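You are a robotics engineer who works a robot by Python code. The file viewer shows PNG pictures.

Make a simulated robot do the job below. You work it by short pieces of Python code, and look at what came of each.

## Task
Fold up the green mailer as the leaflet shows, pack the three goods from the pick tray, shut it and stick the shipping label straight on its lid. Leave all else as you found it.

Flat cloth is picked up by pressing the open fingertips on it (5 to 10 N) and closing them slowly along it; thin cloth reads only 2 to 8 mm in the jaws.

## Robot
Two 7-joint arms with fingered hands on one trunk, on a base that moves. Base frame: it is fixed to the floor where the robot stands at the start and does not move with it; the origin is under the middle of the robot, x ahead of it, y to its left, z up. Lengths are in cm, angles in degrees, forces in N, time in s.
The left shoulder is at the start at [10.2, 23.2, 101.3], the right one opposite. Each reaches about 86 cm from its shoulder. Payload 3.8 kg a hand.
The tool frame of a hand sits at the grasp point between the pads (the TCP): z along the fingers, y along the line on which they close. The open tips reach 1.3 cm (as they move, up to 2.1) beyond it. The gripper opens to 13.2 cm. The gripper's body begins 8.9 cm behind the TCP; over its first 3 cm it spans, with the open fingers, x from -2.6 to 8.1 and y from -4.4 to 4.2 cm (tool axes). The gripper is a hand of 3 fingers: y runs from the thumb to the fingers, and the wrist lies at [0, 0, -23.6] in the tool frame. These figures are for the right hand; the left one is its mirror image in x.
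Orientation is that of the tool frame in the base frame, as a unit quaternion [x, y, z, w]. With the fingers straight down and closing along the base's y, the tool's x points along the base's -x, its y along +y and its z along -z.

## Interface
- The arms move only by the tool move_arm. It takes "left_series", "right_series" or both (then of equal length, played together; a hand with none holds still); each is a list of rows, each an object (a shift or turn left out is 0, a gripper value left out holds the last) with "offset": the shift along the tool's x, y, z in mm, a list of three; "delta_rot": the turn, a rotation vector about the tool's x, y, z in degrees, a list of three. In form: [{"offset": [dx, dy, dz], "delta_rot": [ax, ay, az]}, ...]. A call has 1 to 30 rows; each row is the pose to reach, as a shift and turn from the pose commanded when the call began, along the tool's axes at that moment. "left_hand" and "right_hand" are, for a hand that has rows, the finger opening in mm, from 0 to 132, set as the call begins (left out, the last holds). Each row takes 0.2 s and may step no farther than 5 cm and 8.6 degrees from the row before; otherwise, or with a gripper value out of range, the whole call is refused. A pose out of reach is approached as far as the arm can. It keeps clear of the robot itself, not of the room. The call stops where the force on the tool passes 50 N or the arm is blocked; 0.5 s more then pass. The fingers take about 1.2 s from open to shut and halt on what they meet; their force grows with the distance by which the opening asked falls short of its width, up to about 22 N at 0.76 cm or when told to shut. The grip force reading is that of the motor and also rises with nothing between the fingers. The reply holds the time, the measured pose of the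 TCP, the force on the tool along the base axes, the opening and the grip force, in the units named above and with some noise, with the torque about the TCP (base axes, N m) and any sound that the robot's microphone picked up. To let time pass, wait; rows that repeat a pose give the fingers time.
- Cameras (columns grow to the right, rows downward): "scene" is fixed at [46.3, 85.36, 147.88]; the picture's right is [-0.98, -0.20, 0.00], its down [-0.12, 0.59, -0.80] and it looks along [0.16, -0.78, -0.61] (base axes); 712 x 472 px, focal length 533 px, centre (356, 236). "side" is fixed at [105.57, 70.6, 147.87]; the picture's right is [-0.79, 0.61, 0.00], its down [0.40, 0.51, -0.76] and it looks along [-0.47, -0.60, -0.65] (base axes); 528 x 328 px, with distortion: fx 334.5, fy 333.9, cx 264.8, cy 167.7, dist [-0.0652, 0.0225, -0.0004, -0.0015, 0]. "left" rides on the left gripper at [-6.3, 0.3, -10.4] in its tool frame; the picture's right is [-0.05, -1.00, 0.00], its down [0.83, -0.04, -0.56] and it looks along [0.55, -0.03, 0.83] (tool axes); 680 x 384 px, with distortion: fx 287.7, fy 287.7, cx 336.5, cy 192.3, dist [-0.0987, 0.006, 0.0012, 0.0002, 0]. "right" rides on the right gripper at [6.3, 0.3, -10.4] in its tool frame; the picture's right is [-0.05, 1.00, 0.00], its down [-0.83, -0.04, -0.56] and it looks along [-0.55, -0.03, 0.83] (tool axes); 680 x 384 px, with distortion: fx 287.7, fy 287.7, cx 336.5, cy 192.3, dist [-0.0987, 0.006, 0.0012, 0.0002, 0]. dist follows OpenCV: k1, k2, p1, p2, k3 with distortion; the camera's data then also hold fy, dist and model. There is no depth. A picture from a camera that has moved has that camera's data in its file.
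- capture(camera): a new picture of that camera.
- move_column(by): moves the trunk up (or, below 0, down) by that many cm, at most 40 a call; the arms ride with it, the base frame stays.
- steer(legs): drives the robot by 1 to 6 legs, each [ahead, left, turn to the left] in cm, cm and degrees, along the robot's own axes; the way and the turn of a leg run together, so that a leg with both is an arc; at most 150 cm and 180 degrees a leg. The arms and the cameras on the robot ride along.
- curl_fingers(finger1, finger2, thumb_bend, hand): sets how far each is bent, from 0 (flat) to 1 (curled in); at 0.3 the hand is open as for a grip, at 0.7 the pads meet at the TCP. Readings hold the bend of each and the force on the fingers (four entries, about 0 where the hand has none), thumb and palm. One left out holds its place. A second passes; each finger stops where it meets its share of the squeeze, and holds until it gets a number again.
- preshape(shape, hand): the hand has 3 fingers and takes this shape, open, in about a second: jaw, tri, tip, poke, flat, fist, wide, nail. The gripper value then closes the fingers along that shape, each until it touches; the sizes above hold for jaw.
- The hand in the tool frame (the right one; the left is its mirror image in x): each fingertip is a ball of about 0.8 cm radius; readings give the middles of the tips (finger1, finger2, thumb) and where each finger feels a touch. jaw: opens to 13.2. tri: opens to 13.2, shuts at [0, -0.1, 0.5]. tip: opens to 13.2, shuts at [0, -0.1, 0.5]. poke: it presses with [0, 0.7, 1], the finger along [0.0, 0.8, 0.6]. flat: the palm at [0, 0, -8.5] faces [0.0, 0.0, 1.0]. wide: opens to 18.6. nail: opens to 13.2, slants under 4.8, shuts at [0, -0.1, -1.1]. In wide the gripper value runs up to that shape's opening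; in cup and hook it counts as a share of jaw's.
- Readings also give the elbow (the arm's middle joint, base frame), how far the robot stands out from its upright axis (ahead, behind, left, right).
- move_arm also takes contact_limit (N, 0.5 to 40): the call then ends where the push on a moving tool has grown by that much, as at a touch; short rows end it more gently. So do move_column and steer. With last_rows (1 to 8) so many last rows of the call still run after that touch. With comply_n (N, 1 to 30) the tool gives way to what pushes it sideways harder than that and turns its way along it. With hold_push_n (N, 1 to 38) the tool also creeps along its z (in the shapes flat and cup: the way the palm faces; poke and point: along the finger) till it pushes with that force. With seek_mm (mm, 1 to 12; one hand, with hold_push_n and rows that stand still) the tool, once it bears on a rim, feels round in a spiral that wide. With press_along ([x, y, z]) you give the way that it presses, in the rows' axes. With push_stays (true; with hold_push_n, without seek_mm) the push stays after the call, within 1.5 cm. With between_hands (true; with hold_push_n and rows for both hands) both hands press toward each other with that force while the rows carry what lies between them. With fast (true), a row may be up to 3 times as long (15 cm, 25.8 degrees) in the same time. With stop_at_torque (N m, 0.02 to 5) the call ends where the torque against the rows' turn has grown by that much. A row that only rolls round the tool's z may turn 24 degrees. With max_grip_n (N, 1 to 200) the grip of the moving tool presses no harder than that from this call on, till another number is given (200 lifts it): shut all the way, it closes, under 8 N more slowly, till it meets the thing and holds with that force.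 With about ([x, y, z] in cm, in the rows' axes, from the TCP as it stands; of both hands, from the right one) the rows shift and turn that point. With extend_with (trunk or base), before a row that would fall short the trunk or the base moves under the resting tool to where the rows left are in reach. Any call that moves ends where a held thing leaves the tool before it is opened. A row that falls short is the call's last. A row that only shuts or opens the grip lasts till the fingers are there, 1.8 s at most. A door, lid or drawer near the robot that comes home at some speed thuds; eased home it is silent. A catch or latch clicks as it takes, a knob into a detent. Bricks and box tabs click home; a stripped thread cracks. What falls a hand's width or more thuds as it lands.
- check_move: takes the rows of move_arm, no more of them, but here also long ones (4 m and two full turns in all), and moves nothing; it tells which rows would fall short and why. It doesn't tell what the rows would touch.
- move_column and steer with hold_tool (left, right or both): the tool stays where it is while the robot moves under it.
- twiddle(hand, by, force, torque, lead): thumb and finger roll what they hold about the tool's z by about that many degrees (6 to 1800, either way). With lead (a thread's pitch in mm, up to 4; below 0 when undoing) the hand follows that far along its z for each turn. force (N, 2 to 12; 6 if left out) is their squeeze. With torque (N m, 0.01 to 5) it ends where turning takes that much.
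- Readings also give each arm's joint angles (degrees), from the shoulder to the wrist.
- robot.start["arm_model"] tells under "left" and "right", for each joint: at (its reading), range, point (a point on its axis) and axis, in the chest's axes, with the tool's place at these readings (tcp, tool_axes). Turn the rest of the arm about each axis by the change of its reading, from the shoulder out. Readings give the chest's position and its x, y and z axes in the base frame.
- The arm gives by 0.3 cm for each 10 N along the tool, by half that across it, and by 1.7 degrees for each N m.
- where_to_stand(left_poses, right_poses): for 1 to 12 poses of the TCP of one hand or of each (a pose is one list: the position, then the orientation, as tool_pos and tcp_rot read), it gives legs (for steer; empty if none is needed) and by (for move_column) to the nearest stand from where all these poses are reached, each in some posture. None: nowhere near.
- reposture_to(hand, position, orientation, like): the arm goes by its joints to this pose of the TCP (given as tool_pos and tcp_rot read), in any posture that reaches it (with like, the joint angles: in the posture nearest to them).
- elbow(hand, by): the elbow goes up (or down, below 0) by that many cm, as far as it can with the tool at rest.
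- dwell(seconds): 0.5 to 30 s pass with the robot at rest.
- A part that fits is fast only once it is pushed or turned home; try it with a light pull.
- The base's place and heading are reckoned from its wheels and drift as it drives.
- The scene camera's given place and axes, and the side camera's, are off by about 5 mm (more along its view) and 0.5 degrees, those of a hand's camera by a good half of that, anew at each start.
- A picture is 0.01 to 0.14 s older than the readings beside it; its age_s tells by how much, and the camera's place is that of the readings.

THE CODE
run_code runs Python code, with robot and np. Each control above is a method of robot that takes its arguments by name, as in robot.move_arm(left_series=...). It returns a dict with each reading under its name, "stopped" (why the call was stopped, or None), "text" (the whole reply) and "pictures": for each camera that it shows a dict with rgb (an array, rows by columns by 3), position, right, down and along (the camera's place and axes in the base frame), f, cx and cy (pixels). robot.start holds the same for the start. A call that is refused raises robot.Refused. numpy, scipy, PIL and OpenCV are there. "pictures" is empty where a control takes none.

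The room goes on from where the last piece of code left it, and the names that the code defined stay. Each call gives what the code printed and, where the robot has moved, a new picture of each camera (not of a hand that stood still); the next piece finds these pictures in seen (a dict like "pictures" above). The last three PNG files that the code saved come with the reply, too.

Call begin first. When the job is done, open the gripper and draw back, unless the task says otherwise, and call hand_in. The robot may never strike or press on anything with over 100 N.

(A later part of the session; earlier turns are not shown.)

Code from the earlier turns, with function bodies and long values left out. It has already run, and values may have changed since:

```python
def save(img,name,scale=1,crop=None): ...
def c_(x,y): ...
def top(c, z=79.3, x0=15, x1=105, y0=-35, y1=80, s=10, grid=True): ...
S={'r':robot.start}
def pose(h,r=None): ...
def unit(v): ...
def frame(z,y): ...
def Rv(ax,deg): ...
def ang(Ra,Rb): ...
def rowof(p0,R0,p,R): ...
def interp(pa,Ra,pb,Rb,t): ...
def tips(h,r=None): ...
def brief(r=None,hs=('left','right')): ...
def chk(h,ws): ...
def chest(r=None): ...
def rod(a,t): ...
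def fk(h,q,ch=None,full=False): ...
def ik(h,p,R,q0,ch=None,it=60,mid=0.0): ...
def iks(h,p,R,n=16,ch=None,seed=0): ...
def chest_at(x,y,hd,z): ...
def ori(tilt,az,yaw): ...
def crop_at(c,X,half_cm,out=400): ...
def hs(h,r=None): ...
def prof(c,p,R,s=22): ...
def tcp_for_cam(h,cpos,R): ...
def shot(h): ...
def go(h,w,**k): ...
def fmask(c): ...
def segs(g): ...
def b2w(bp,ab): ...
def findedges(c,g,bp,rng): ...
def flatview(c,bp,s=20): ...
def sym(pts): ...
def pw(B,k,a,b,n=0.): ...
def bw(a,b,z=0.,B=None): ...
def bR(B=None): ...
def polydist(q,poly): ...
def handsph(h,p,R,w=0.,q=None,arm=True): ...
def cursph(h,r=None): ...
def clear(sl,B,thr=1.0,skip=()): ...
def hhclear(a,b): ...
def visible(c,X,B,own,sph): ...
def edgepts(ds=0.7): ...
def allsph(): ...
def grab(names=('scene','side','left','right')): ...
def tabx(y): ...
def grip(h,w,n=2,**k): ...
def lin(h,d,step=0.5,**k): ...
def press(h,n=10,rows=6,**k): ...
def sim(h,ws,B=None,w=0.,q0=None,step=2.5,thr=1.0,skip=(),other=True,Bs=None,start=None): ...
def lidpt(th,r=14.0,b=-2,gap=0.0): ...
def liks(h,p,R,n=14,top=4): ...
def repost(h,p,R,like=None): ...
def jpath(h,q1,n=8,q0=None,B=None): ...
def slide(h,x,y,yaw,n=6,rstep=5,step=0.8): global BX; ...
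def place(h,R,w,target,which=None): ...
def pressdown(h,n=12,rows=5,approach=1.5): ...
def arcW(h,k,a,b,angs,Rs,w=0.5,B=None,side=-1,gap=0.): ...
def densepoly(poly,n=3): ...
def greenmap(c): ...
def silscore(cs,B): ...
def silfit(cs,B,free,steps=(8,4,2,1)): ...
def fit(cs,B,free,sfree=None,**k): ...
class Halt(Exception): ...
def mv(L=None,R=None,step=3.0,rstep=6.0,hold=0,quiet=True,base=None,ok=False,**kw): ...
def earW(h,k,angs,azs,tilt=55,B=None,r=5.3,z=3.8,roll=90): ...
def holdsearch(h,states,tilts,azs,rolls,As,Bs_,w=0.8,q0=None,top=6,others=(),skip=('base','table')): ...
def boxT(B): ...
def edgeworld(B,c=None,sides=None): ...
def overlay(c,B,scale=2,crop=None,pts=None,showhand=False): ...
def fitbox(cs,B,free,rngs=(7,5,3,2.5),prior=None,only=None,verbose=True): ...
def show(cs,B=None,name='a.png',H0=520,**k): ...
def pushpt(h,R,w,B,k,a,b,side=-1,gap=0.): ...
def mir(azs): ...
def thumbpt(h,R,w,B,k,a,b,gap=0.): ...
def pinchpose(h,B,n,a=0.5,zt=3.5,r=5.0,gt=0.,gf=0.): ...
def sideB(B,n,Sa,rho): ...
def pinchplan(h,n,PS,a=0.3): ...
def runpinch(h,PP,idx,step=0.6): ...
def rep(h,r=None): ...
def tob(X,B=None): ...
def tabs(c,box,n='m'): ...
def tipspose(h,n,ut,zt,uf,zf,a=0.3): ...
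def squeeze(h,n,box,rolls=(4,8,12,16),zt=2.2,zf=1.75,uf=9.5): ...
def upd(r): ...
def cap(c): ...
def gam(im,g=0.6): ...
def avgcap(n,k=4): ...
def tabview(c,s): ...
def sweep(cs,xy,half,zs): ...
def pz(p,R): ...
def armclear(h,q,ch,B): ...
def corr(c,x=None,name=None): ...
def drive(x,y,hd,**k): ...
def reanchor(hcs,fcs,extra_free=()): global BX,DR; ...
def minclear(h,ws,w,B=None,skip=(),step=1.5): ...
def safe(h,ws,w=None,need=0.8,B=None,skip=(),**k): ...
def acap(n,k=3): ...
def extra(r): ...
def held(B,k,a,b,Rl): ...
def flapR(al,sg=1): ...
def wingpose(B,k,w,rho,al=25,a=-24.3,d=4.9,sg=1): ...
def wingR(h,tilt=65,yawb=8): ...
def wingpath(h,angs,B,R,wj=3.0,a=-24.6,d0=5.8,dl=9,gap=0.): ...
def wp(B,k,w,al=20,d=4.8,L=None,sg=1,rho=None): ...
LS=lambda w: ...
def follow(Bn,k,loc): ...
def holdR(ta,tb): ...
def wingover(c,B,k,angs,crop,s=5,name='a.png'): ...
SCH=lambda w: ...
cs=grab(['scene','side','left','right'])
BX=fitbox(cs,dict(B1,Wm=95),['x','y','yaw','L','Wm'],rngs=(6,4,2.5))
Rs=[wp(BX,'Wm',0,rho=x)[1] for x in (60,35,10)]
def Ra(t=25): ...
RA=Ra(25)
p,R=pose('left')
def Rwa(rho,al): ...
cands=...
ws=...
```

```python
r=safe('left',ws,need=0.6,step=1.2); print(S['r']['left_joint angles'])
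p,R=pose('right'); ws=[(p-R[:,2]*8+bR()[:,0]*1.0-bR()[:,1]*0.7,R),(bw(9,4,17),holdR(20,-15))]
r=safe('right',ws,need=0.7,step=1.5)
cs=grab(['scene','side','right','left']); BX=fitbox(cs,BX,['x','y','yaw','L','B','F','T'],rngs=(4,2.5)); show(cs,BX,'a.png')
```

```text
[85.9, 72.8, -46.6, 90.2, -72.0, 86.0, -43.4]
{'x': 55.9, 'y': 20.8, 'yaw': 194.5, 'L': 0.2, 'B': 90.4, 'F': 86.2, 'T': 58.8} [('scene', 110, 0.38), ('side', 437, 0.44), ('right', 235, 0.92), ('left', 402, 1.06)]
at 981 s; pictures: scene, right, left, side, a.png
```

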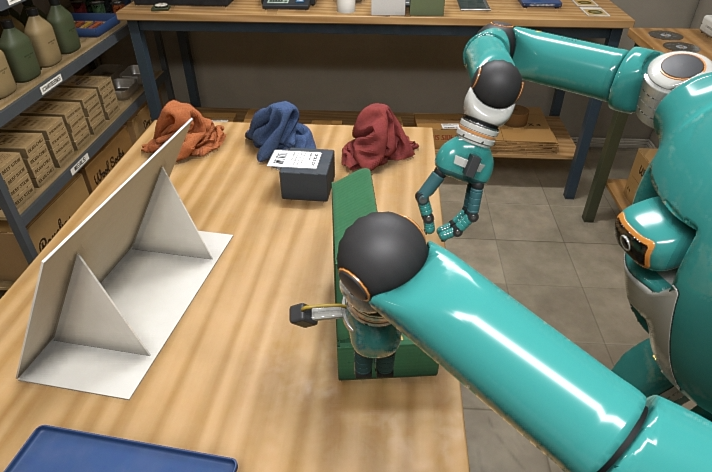

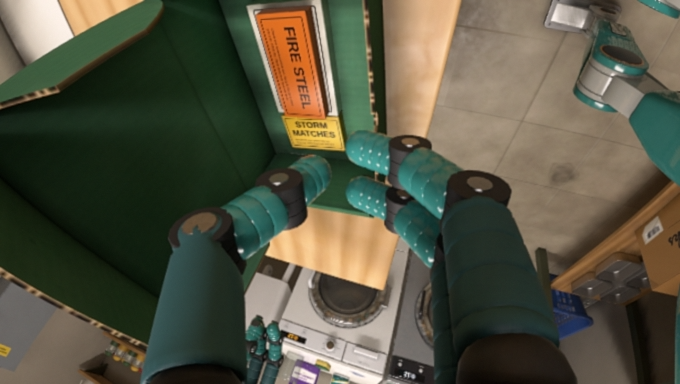

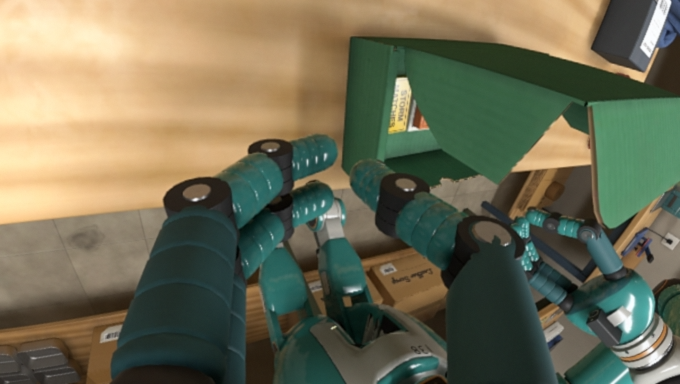

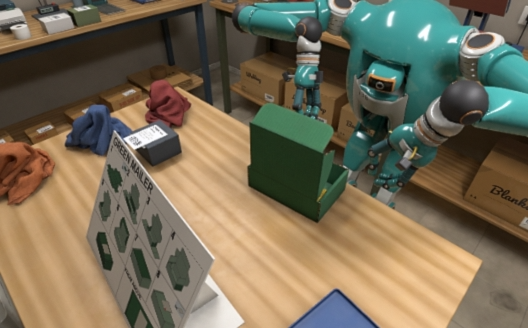

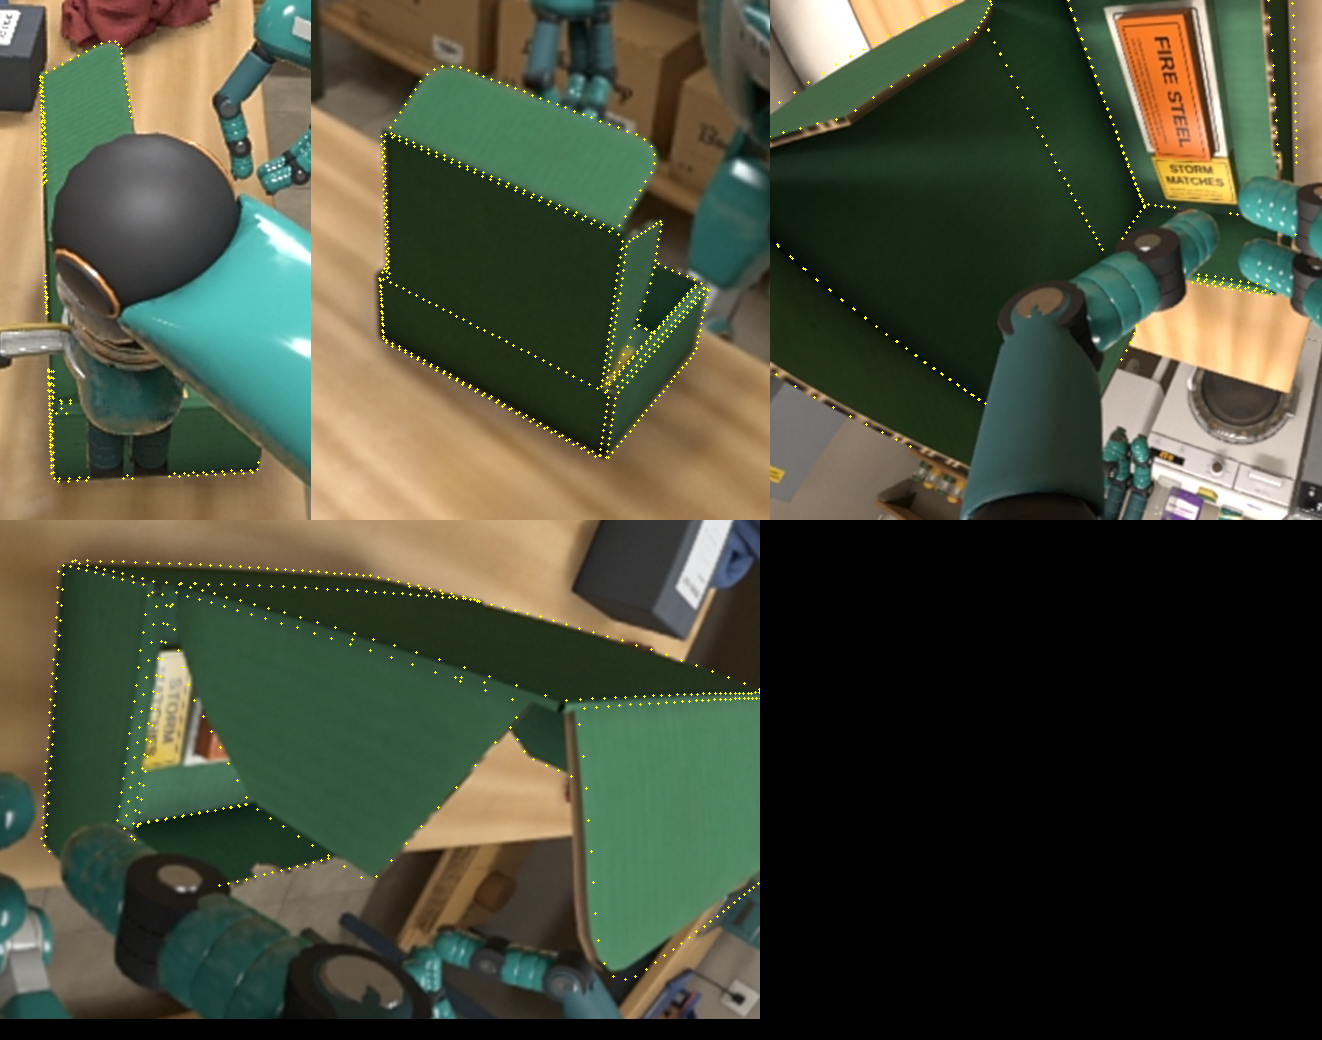

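```python
RB=holdR(28,-12); WB=8.0
def Bpose(B,l,t,d,gap=0.,b=0.): 
    Bt=dict(B,L=l,T=t); return (thumbpt('right',RB,WB,Bt,'T',-30.15-d,b,gap),RB),Bt
def Apose(B,l,s=6.,gap=0.,b=0.):
    Bt=dict(B,L=l); return (pushpt('left',RA,0.6,Bt,'L',-15.25-s,b,-1,gap),RA),Bt
st=[(0,59,2.3,3.0),(0,59,2.3,0),(15,63,2.1,0),(30,66,1.9,0),(50,68,1.6,0),(52,60,4.9,0.8),(52,80,4.8,0),(52,103,4.6,0),(60,103,4.6,0),(68,101,4.6,0)]
W_=[Bpose(BX,*s) for s in st]
pre=[(bw(12,3,27),RB)]
q=sim('right',pre+[w for w,_ in W_],w=WB,Bs=[BX]+[b for _,b in W_],thr=1.5,other=False); print(chk('right',pre+[w for w,_ in W_])[:150])
sa=[(50,6,6),(50,6,0),(52,6,0),(68,6,0),(80,6,0),(90,6,0)]
A_=[Apose(dict(BX,T=100),*s) for s in sa]
oth=handsph('right',*W_[-3][0],WB,q)
sim('left',[(bw(-8,-12,24),RA)]+[w for w,_ in A_],w=0.6,Bs=[dict(BX,L=50)]+[b for _,b in A_],thr=2,other=oth); print(chk('left',[(bw(-8,-12,24),RA)]+[w for w,_ in A_])[:150])
for l,t in ((52,103),(60,103),(64,103),(68,101),(68,103),(72,100),(80,95),(88,90)):
    Bt=dict(BX,L=l,T=t); print(l,t,'tip outer',np.round(tob(pw(Bt,'T',-37.15,0,-0.14)),2),'wall top inner',np.round(tob(pw(Bt,'F',15.1,0,0.14)),2))
```

```text
0 [ 45.   14.9 107.1] err 0.0 margin 13 [116  62 -62 130 -93  83  93] {} 
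1 [ 58.7  22.  105.6] err 0.0 margin 17 [118  48 -74  97 -96  74  74] {} 
2 [ 57.3  21.6 103. ] err 0.0 margin 41 [117  49 -76 103 -99  72  78] {'T': ('thtip', -0.0)} 
3 [ 53.1  20.5 101.9] err 0.0 margin 31 [ 117   52  -77  113 -101   72   86] {'T': ('thtip', -0.0)} 
4 [49.5 19.6 99.7] err 0.0 margin 22 [ 116   53  -78  122 -105   72   94] {'L': ('thtip', 1.4), 'T': ('thtip', -0.0)} 
5 [45.8 18.6 95.7] err 0.0 margin 13 [ 113   53  -81  130 -112   73  103] {'L': ('thtip', 1.1), 'T': ('thtip', 0.0)} 
6 [42.3 17.7 95. ] err 0.0 margin 6 [ 112   52  -81  137 -115   76  110] {'T': ('thtip', 0.8)} 
7 [43.2 17.9 92.7] err 0.0 margin 7 [ 109   51  -82  135 -119   75  109] {'T': ('thtip', 0.0)} 
8 [44.5 18.3 91.4] err 0.0 margin 11 [ 107   51  -83  133 -121   73  107] {'T': ('thtip', 0.1)} 
9 [44.  18.1 89.3] err 0.0 margin 10 [ 105   50  -85  133 -125   74  109] {'T': ('thtip', 0.1)} 
10 [43.5 18.  87.2] err 0.0 margin 10 [ 102   48  -86  133 -129   74  110] {'F': ('thtip', 0.4), 'T': ('thtip', 0.1)} 
every row is in reach
right fingertips at the last pose, as now bent (base frame): [[43.2, 17.0, 86.0], [42.5, 19.3, 86.6], [44.8, 18.4, 87.4]]
0 [ 60.6  34.4 104.1] err 0.0 margin 29 [104  58 -60  74 -72  86 -41] {} 
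1 [64.4 22.3 98. ] err 0.0 margin 31 [108  40 -70  63 -74  75 -37] {} 
2 [60.7 21.3 93.4] err 0.0 margin 42 [103  45 -73  77 -76  68 -30] {'L': ('f2tip', 0.1)} 
3 [60.6 21.3 93.3] err 0.0 margin 47 [103  45 -73  78 -76  67 -29] {'L': ('f2tip', 0.1)} 
4 [59.4 21.  92. ] err 0.0 margin 49 [102  46 -74  81 -78  65 -27] {'L': ('f2tip', 0.1)} 
5 [58.4 20.7 90.9] err 0.0 margin 51 [101  46 -75  84 -79  64 -25] {'L': ('f2tip', 0.1)} 
6 [57.6 20.5 89.8] err 0.0 margin 52 [101  47 -76  87 -80  62 -23] {'L': ('f1tip', 0.1)} 
every row is in reach
left fingertips at the last pose, as now bent (base frame): [[58.6, 21.5, 88.9], [56.3, 21.0, 88.8], [57.9, 19.3, 89.9]]
52 103 tip outer [ 7.35 -0.   10.52] wall top inner [ 8.14 -0.    7.53]
60 103 tip outer [7.59 0.   8.42] wall top inner [ 8.14 -0.    7.53]
64 103 tip outer [7.61 0.   7.35] wall top inner [ 8.14 -0.    7.53]
68 101 tip outer [7.78 0.   6.34] wall top inner [ 8.14 -0.    7.53]
68 103 tip outer [7.54 0.   6.29] wall top inner [ 8.14 -0.    7.53]
72 100 tip outer [7.77 0.   5.29] wall top inner [ 8.14 -0.    7.53]
80 95 tip outer [7.9  0.   3.22] wall top inner [ 8.14 -0.    7.53]
88 90 tip outer [7.73 0.   1.12] wall top inner [ 8.14 -0.    7.53]
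at 981 s; pictures: scene, side
```

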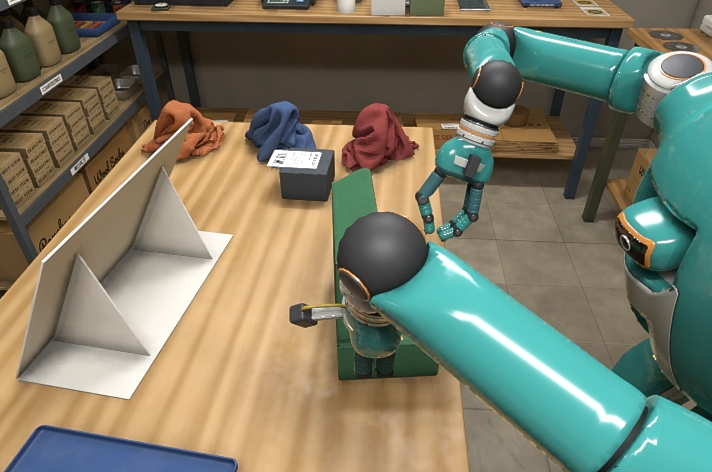

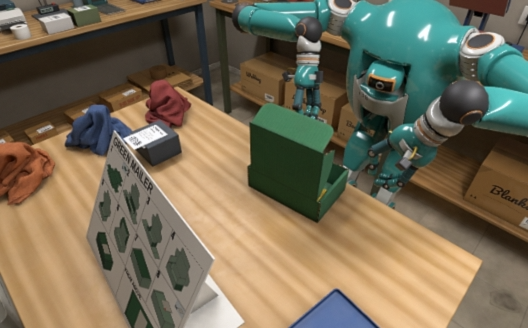

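```python
x,y,hd=S['r']['robot x, y, heading']
r=drive(x-5.5*np.cos(np.radians(hd)),y-5.5*np.sin(np.radians(hd)),hd)
r=safe('right',[(bw(12,3,27),RB)],w=WB,need=2,step=2,hold=2)
r=safe('left',[(bw(-3,-26,14),Ra(35))],need=2,step=2,hold=2)
cs=grab(['scene','side','left','right'])
reanchor(cs[2:],cs[:2])
cs=grab(['scene','side','left','right']); BX=fitbox(cs,BX,['x','y','yaw','L','B','F','T'],rngs=(4,2.5)); show(cs,BX,'a.png')
```

```text
base [-2.48, 13.31, 6.6] None {}
{'x': 55.9, 'y': 20.8, 'yaw': 194.7} [('scene', 381, 0.38), ('side', 437, 0.51)]
{'x': 55.9, 'y': 21.0, 'yaw': 194.0} [('left', 266, 0.84), ('right', 346, 0.95)]
drift step -0.0 0.15 -0.75
{'x': 55.9, 'y': 20.9, 'yaw': 194.1, 'L': 1.5, 'B': 89.5, 'F': 87.3, 'T': 59.4} [('scene', 380, 0.39), ('side', 436, 0.49), ('left', 262, 0.96), ('right', 306, 0.89)]
at 986 s; pictures: scene, right, left, side, a.png
```

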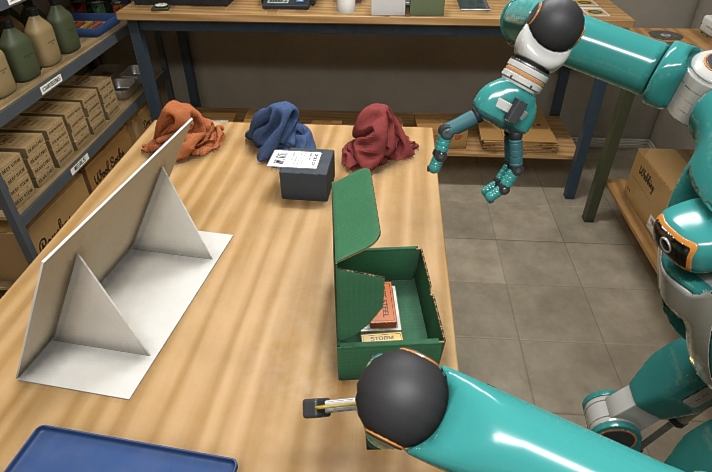

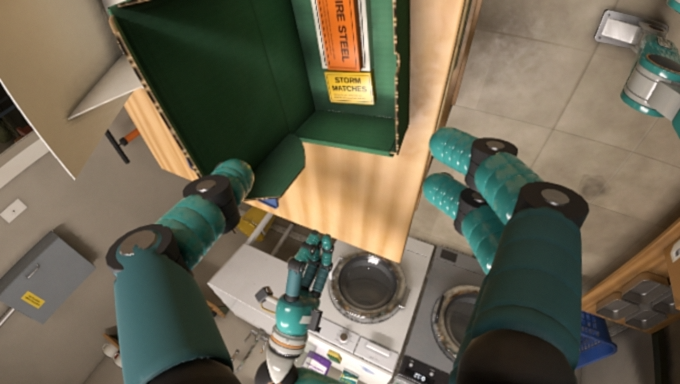

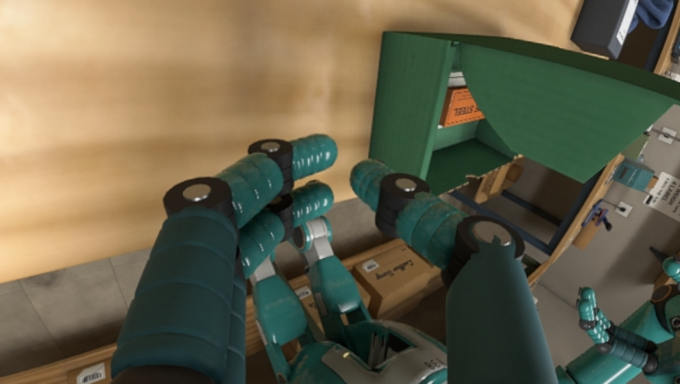

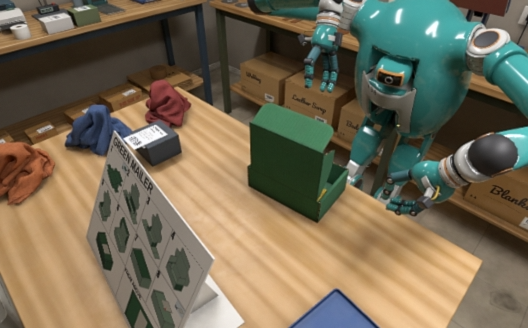

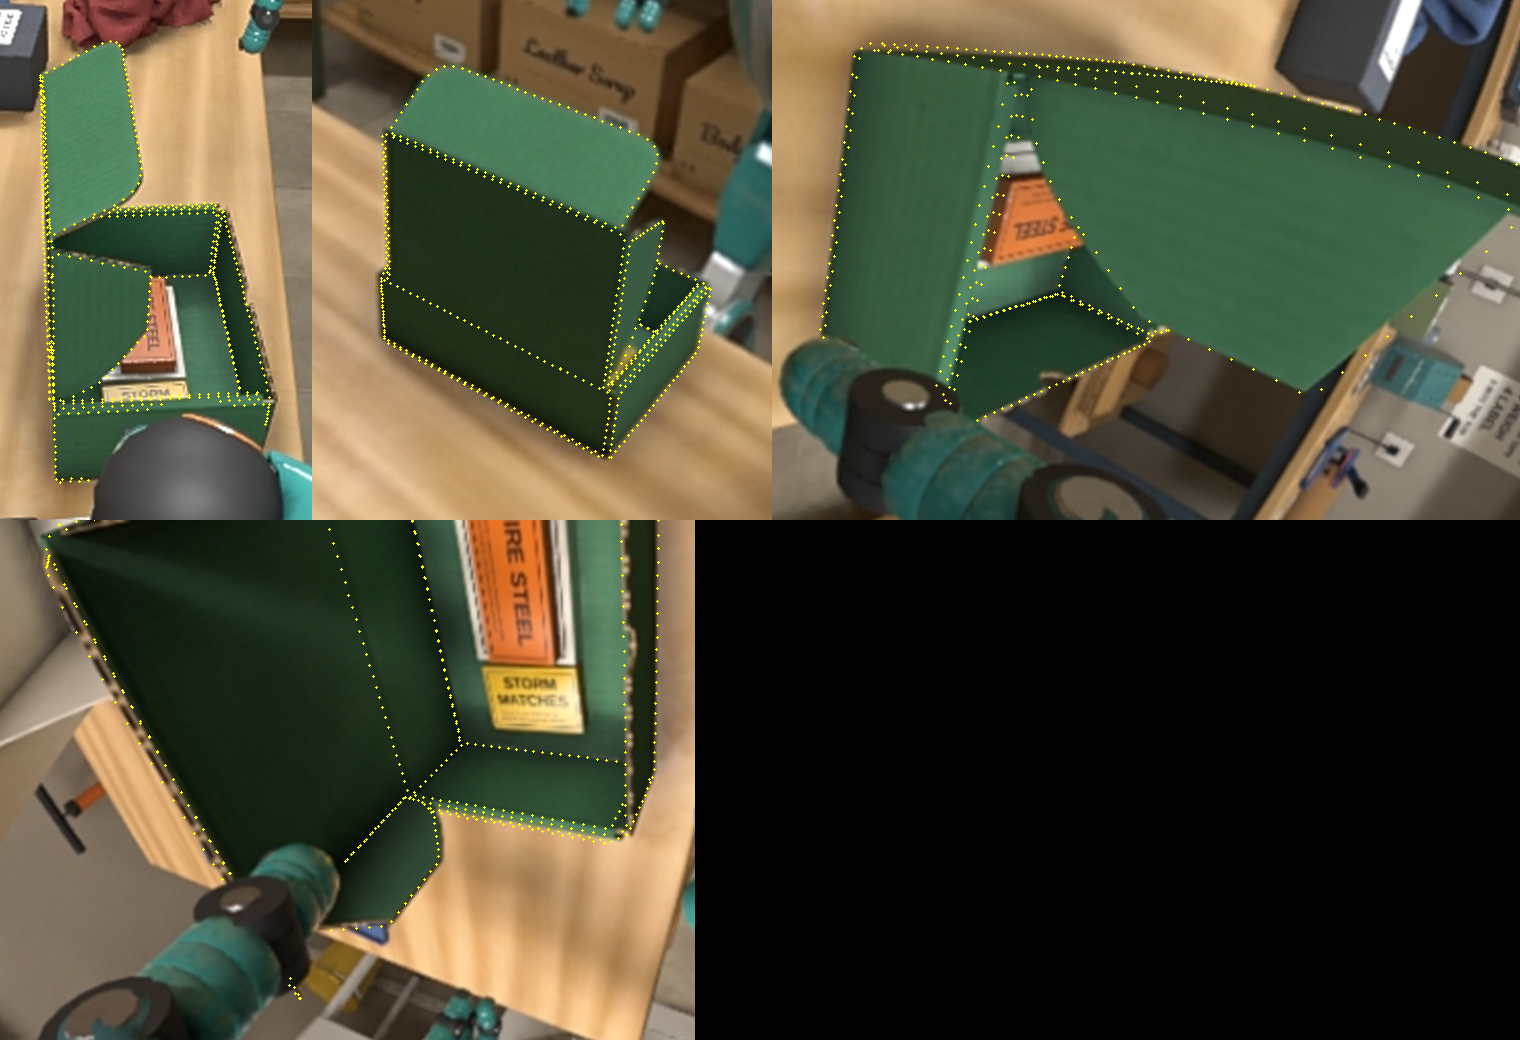

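```python
RB=holdR(28,-12); RA=Ra(25); B0=dict(BX); L0=B0['L']
w1,_=Bpose(B0,L0,59,2.3,3.0); w2,_=Bpose(B0,L0,59,2.3,0.4)
r=safe('right',[(bw(8,1,30),RB),(w1[0]+[0,0,3],RB),w1,w2],need=0.2,step=1.5)
TS=lambda l: float(np.interp(l,[0,15,30,50],[59,63,66,68])); DS=lambda l: float(np.interp(l,[0,50],[2.3,1.6]))
ws=[Bpose(B0,l,TS(l),DS(l))[0] for l in np.arange(L0,28.1,2.0)]
r=go('right',ws,step=0.7,contact_limit=9); brief(); print(S['r'].get('right_touch'))
cs=grab(['scene','side','left','right'])
B2=fitbox(cs,dict(B0,L=26,T=66),['L','T'],rngs=(9,6,4,2.5)); B2=fitbox(cs,B2,['x','y','yaw','L','T','B'],rngs=(4,2.5)); show(cs,B2,'a.png')
```

```text
t 992.9 stopped: None {}
  left [52.19 46.81 94.21] z [ 0.14 -0.55 -0.82] y [-0.21  0.79 -0.57] F [0.2, 0.4, 0.4] w 0.54 g 0.0 ff [0.1, 0.1, 0.0, 0.0, 0.1, 0.0]
  right [ 50.32  20.   100.41] z [ 0.4   0.29 -0.87] y [-0.88 -0.12 -0.45] F [1.0, -0.5, 2.2] w 7.97 g 0.0 ff [0.1, 0.0, 0.0, 0.0, 2.2, 0.0]
[None, None, [0.17, -4.63, 1.11]]
{'L': 25.8, 'T': 64.3} [('scene', 338, 0.35), ('side', 449, 0.41), ('left', 255, 0.71), ('right', 200, 0.61)]
{'x': 55.8, 'y': 20.9, 'yaw': 193.9, 'L': 23.6, 'T': 65.5, 'B': 91.0} [('scene', 347, 0.3), ('side', 454, 0.24), ('left', 256, 0.88), ('right', 202, 0.47)]
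at 993 s; pictures: scene, right, side, a.png
```

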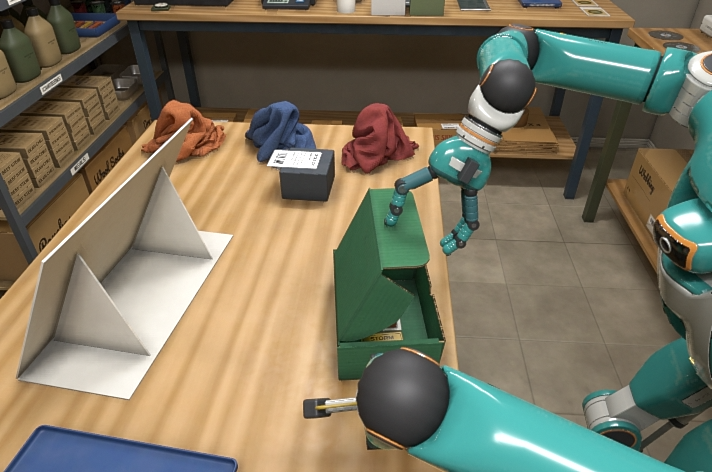

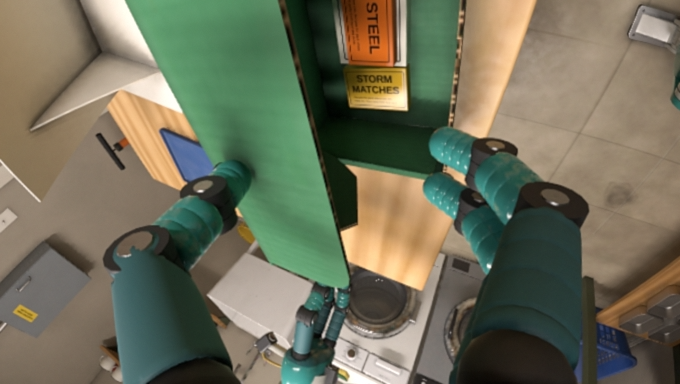

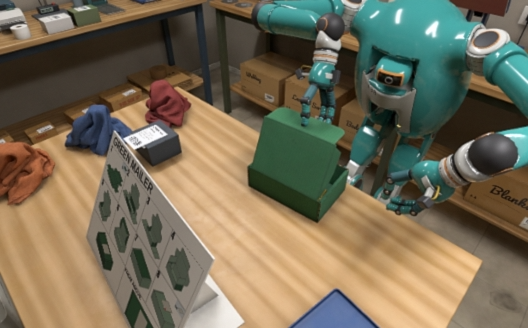

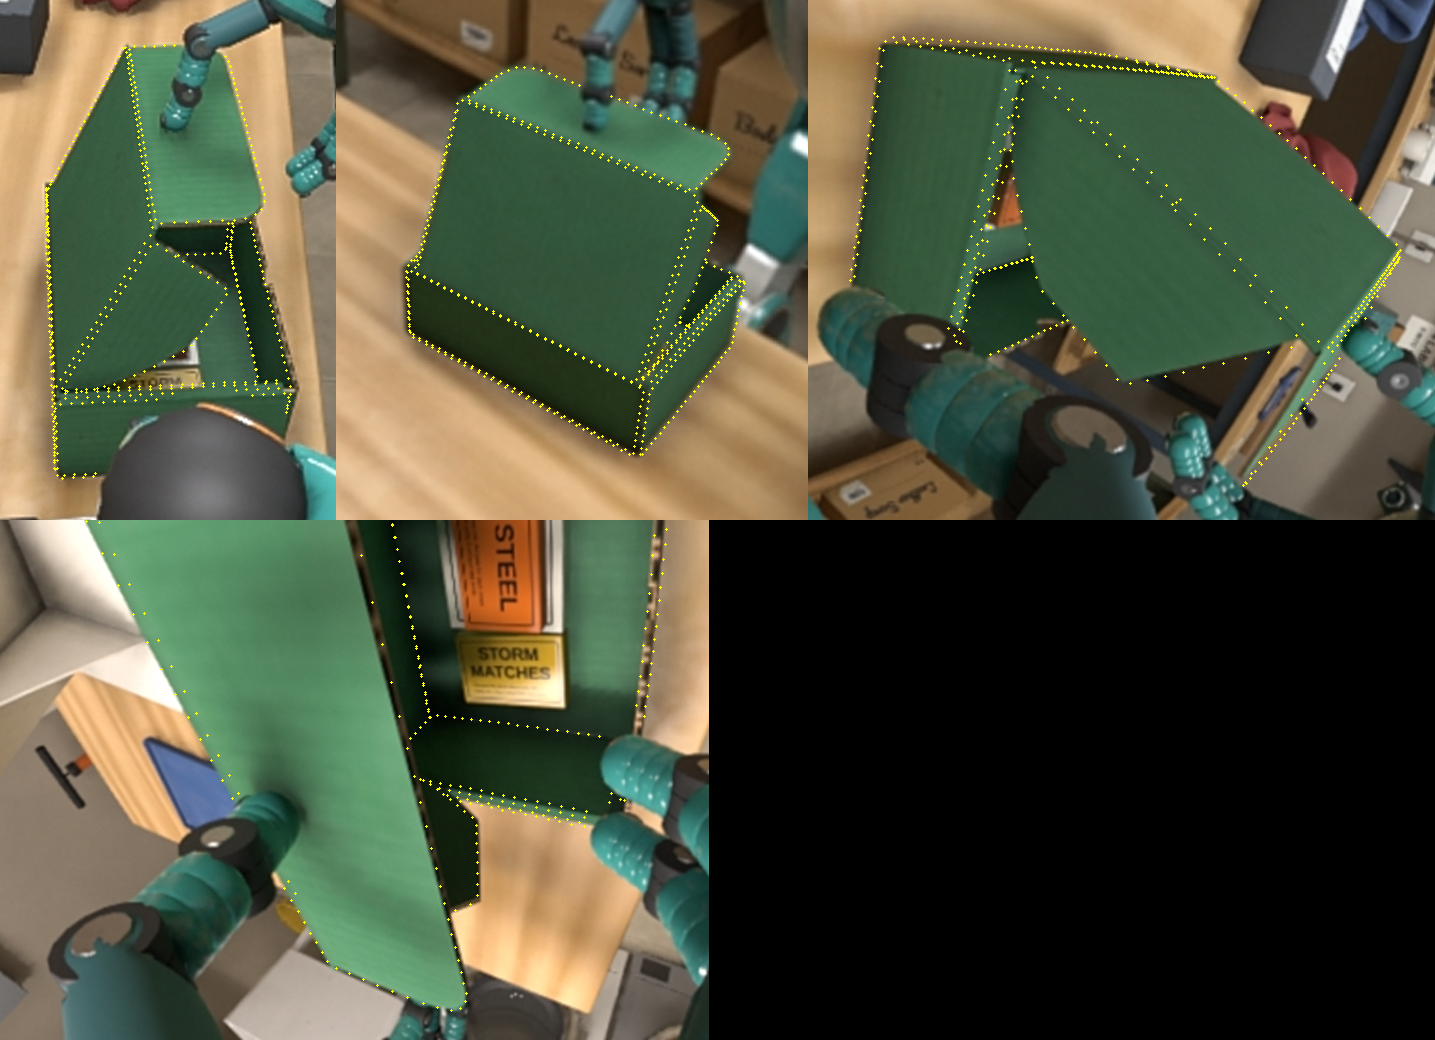

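```python
ws=[Bpose(B0,l,TS(l),DS(l))[0] for l in np.arange(29.5,52.1,1.5)]
r=go('right',ws,step=0.7,contact_limit=4); brief(); print(S['r'].get('right_touch'))
cs=grab(['scene','side','left','right'])
B2=fitbox(cs,dict(B2,L=47,T=69),['L','T'],rngs=(9,6,4,2.5)); B2=fitbox(cs,B2,['x','y','yaw','L','T','B'],rngs=(4,2.5)); show(cs,B2,'a.png')
```

```text
note: {'stopped in row 10 (right hand)': "the force on the tool changed by as much as was asked; the commanded pose now lies on the row's line, as far along as the tool got"}
t 995.5 stopped: stopped in row 10 (right hand): the force on the tool changed by as much as was asked; the commanded pose now lies on the row's line, as far along as the tool got {}
  right [47.72 19.29 98.15] z [ 0.4   0.29 -0.87] y [-0.88 -0.12 -0.45] F [-1.8, -0.2, 4.1] w 7.95 g 0.0 ff [0.0, 0.1, 0.0, 0.1, 3.9, 0.0]
t 995.5 stopped: stopped in row 10 (right hand): the force on the tool changed by as much as was asked; the commanded pose now lies on the row's line, as far along as the tool got {}
  left [52.15 46.82 94.24] z [ 0.14 -0.55 -0.82] y [-0.21  0.79 -0.57] F [0.5, 0.5, -0.5] w 0.54 g 0.0 ff [0.0, 0.1, 0.0, 0.0, 0.0, 0.0]
  right [47.72 19.29 98.15] z [ 0.4   0.29 -0.87] y [-0.88 -0.12 -0.45] F [-1.8, -0.2, 4.1] w 7.95 g 0.0 ff [0.0, 0.1, 0.0, 0.1, 3.9, 0.0]
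[None, None, [0.53, -5.39, 1.28]]
{'L': 35.8, 'T': 71.2} [('scene', 360, 0.26), ('side', 422, 0.2), ('left', 240, 0.99), ('right', 174, 0.92)]
{'x': 55.9, 'y': 20.9, 'yaw': 193.9, 'L': 36.3, 'T': 70.4, 'B': 90.8} [('scene', 363, 0.32), ('side', 429, 0.32), ('left', 240, 0.86), ('right', 174, 0.72)]
at 995 s; pictures: scene, right, side, a.png
```

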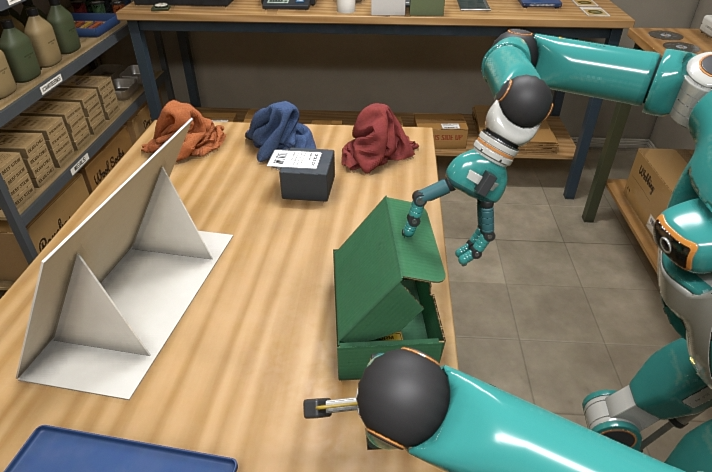

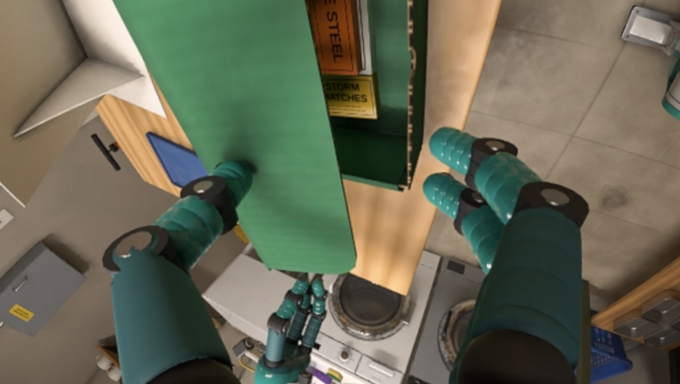

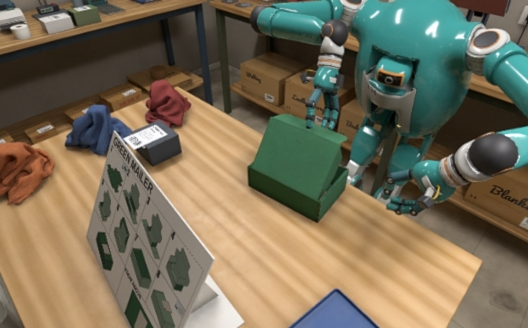

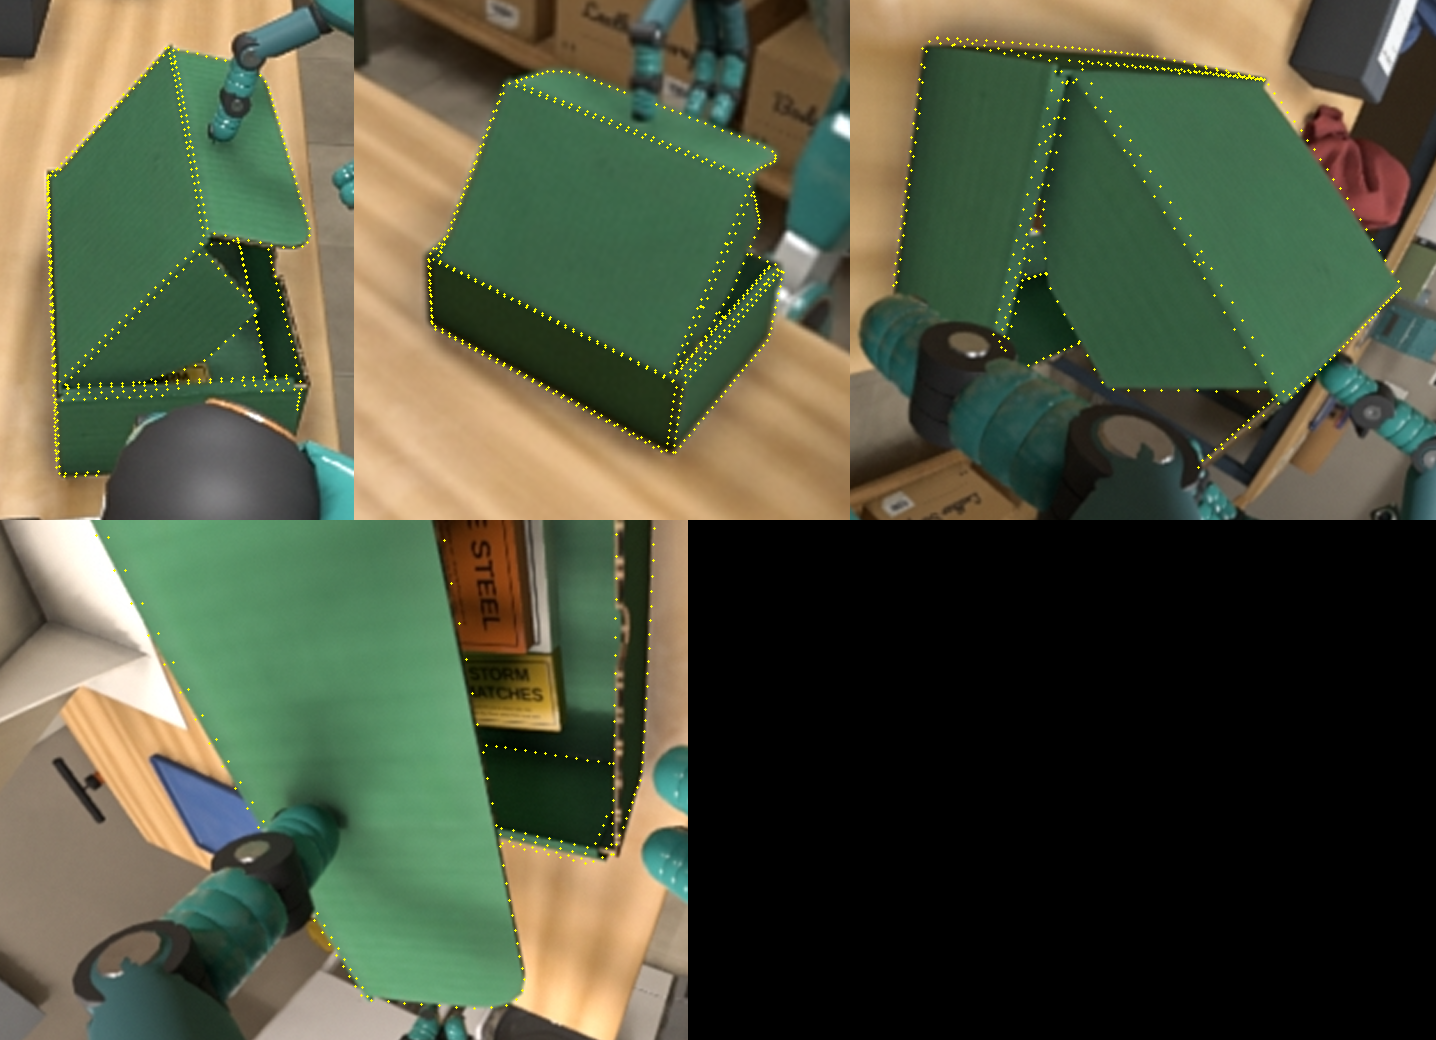

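```python
BX=dict(B2)
Rk,t=boxT(BX)['T']; print('thumb in flap coords',np.round(Rk.T@(tips('right')[2]-t),2))
r=upd(robot.dwell(seconds=1)); F=-bR().T@np.array(r['right_mean force']); X=tob(tips('right')[2])-tob(pw(BX,'L',-15.25,0,0)); print(F,X,'M',(X[2]*F[0]-X[0]*F[2])/100)
sc=acap('scene',3); sd=acap('side',4); cl=acap('left',2)
a=crop_at(sc,bw(-4,-10.6,8),6,520); b=crop_at(sd,bw(-4,-10.6,8),6,520); c_=crop_at(sd,bw(-4,10.6,8),6,520); d=crop_at(cl,bw(-4,-10.6,8),6,520)
save(gam(np.vstack([np.hstack([a,b]),np.hstack([c_,d])]),0.7),'a.png')
```

```text
thumb in flap coords [-32.33   0.01  -0.96]
[-2.14 -0.29 -4.71] [11.27  0.01 12.15] M 0.2708478863282782
at 996 s; pictures: scene, side, a.png
```

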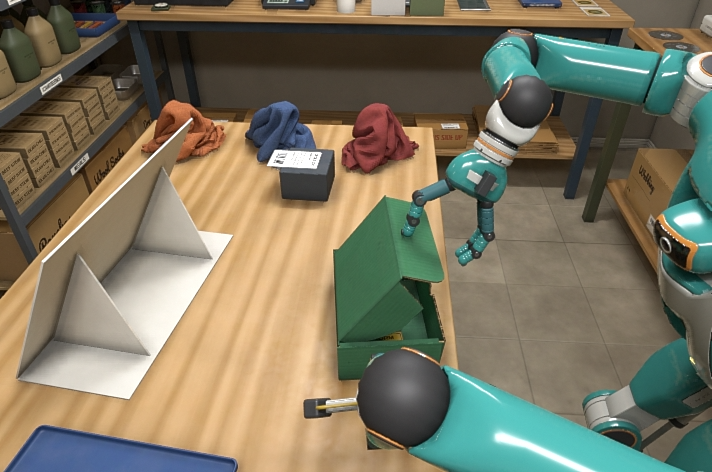

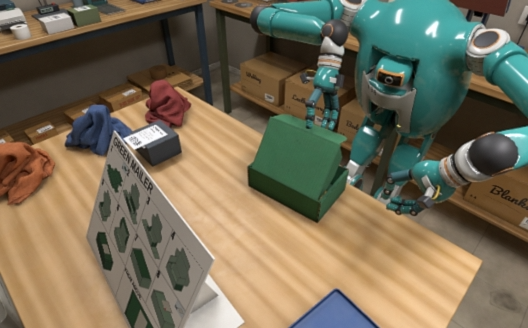

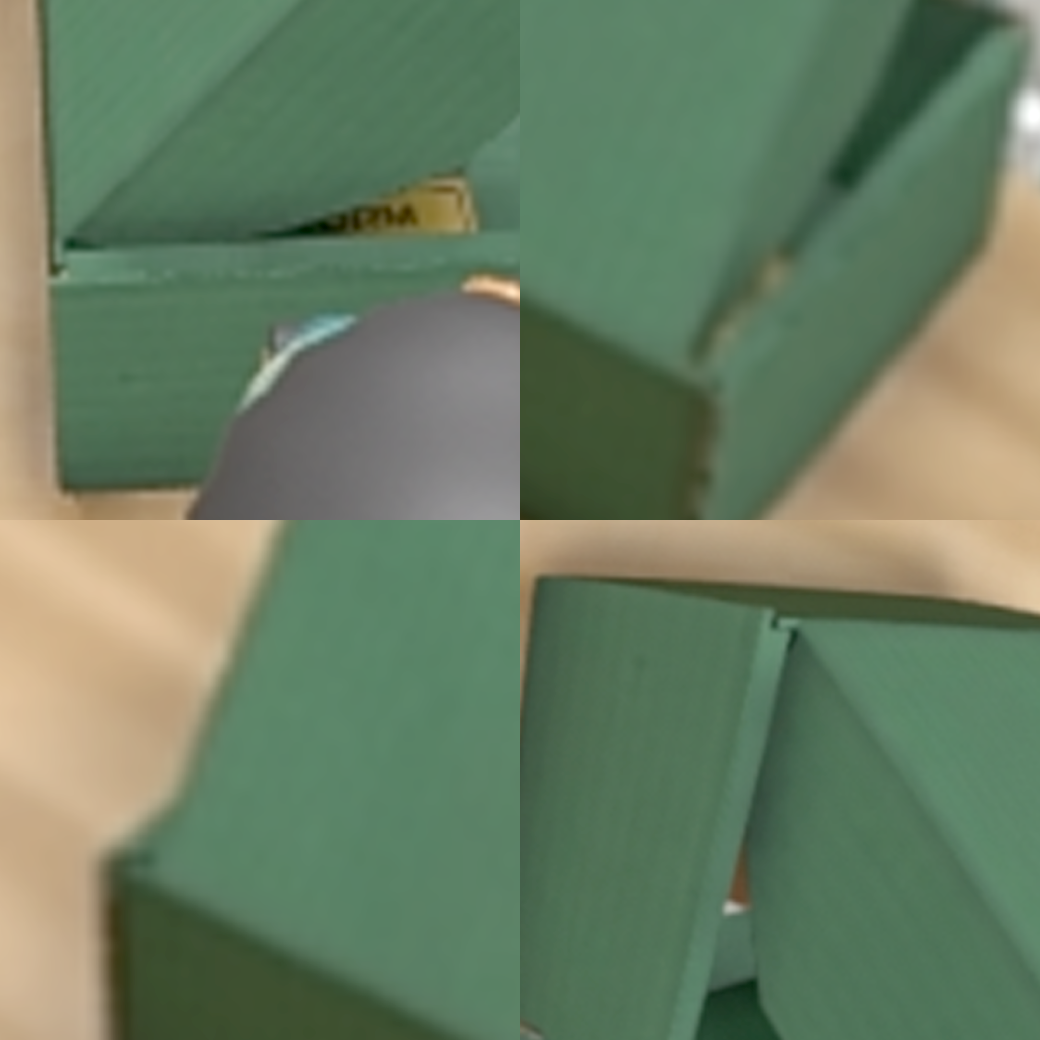

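```python
RA=Ra(25); l0=BX['L']
a1,_=Apose(BX,l0,6.5,5.0); a2,_=Apose(BX,l0,6.5,0.7)
ws=[(bw(-8,-20,20),Ra(30)),(a1[0]+[0,0,1.5]-bR()[:,1]*5,RA),a1,a2]
sim('left',ws,w=0.6,thr=2.5); print(chk('left',ws+[Apose(BX,90,6)[0]])[:100])
r=safe('left',ws,need=0.5,step=1.5)
r=go('left',[Apose(BX,l,6.5)[0] for l in np.arange(l0,l0+8.1,1.0)],step=0.3,contact_limit=8); brief()
cs=grab(['scene','side','left','right'])
B2=fitbox(cs,dict(BX,L=l0+5,T=62),['L','T'],rngs=(9,6,4,2.5)); B2=fitbox(cs,B2,['x','y','yaw','L','T','B'],rngs=(4,2.5)); show(cs,B2,'a.png')
```

```text
0 [ 58.8  42.3 100.1] err 0.0 margin 28 [ 98  57 -57  56 -70  87 -61] {} 
1 [64.3 27.4 99.1] err 0.0 margin 29 [111  33 -70  34 -70  83 -58] {} 
2 [65.5 22.5 97.6] err 0.0 margin 12 [114  20 -71  15 -69  83 -64] {} 
3 [62.1 21.7 95. ] err 0.0 margin 35 [108  34 -73  49 -71  74 -47] {'L': ('f2tip', 0.8)} 
every row is in reach
left fingertips at the last pose, as now bent (base frame): [[58.5, 21.4, 88.8
t 1004.8 stopped: None {}
  left [60.77 21.41 94.08] z [ 0.1  -0.41 -0.91] y [-0.22  0.88 -0.42] F [1.3, 0.4, 1.8] w 0.48 g 0.0 ff [0.0, 2.7, 0.1, 0.1, 0.0, 0.0]
  right [47.86 19.29 97.83] z [ 0.4   0.29 -0.87] y [-0.89 -0.12 -0.45] F [-0.6, 0.7, 0.5] w 7.99 g 0.2 ff [0.1, 0.0, 0.0, 0.0, 0.0, 0.0]
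{'L': 41.0, 'T': 60.8} [('scene', 258, 0.47), ('side', 419, 0.31), ('left', 122, 1.2), ('right', 145, 0.56)]
{'x': 55.8, 'y': 20.9, 'yaw': 194.0, 'L': 39.4, 'T': 62.8, 'B': 91.6} [('scene', 272, 0.36), ('side', 420, 0.23), ('left', 177, 0.57), ('right', 153, 0.77)]
at 1005 s; pictures: scene, left, side, a.png
```

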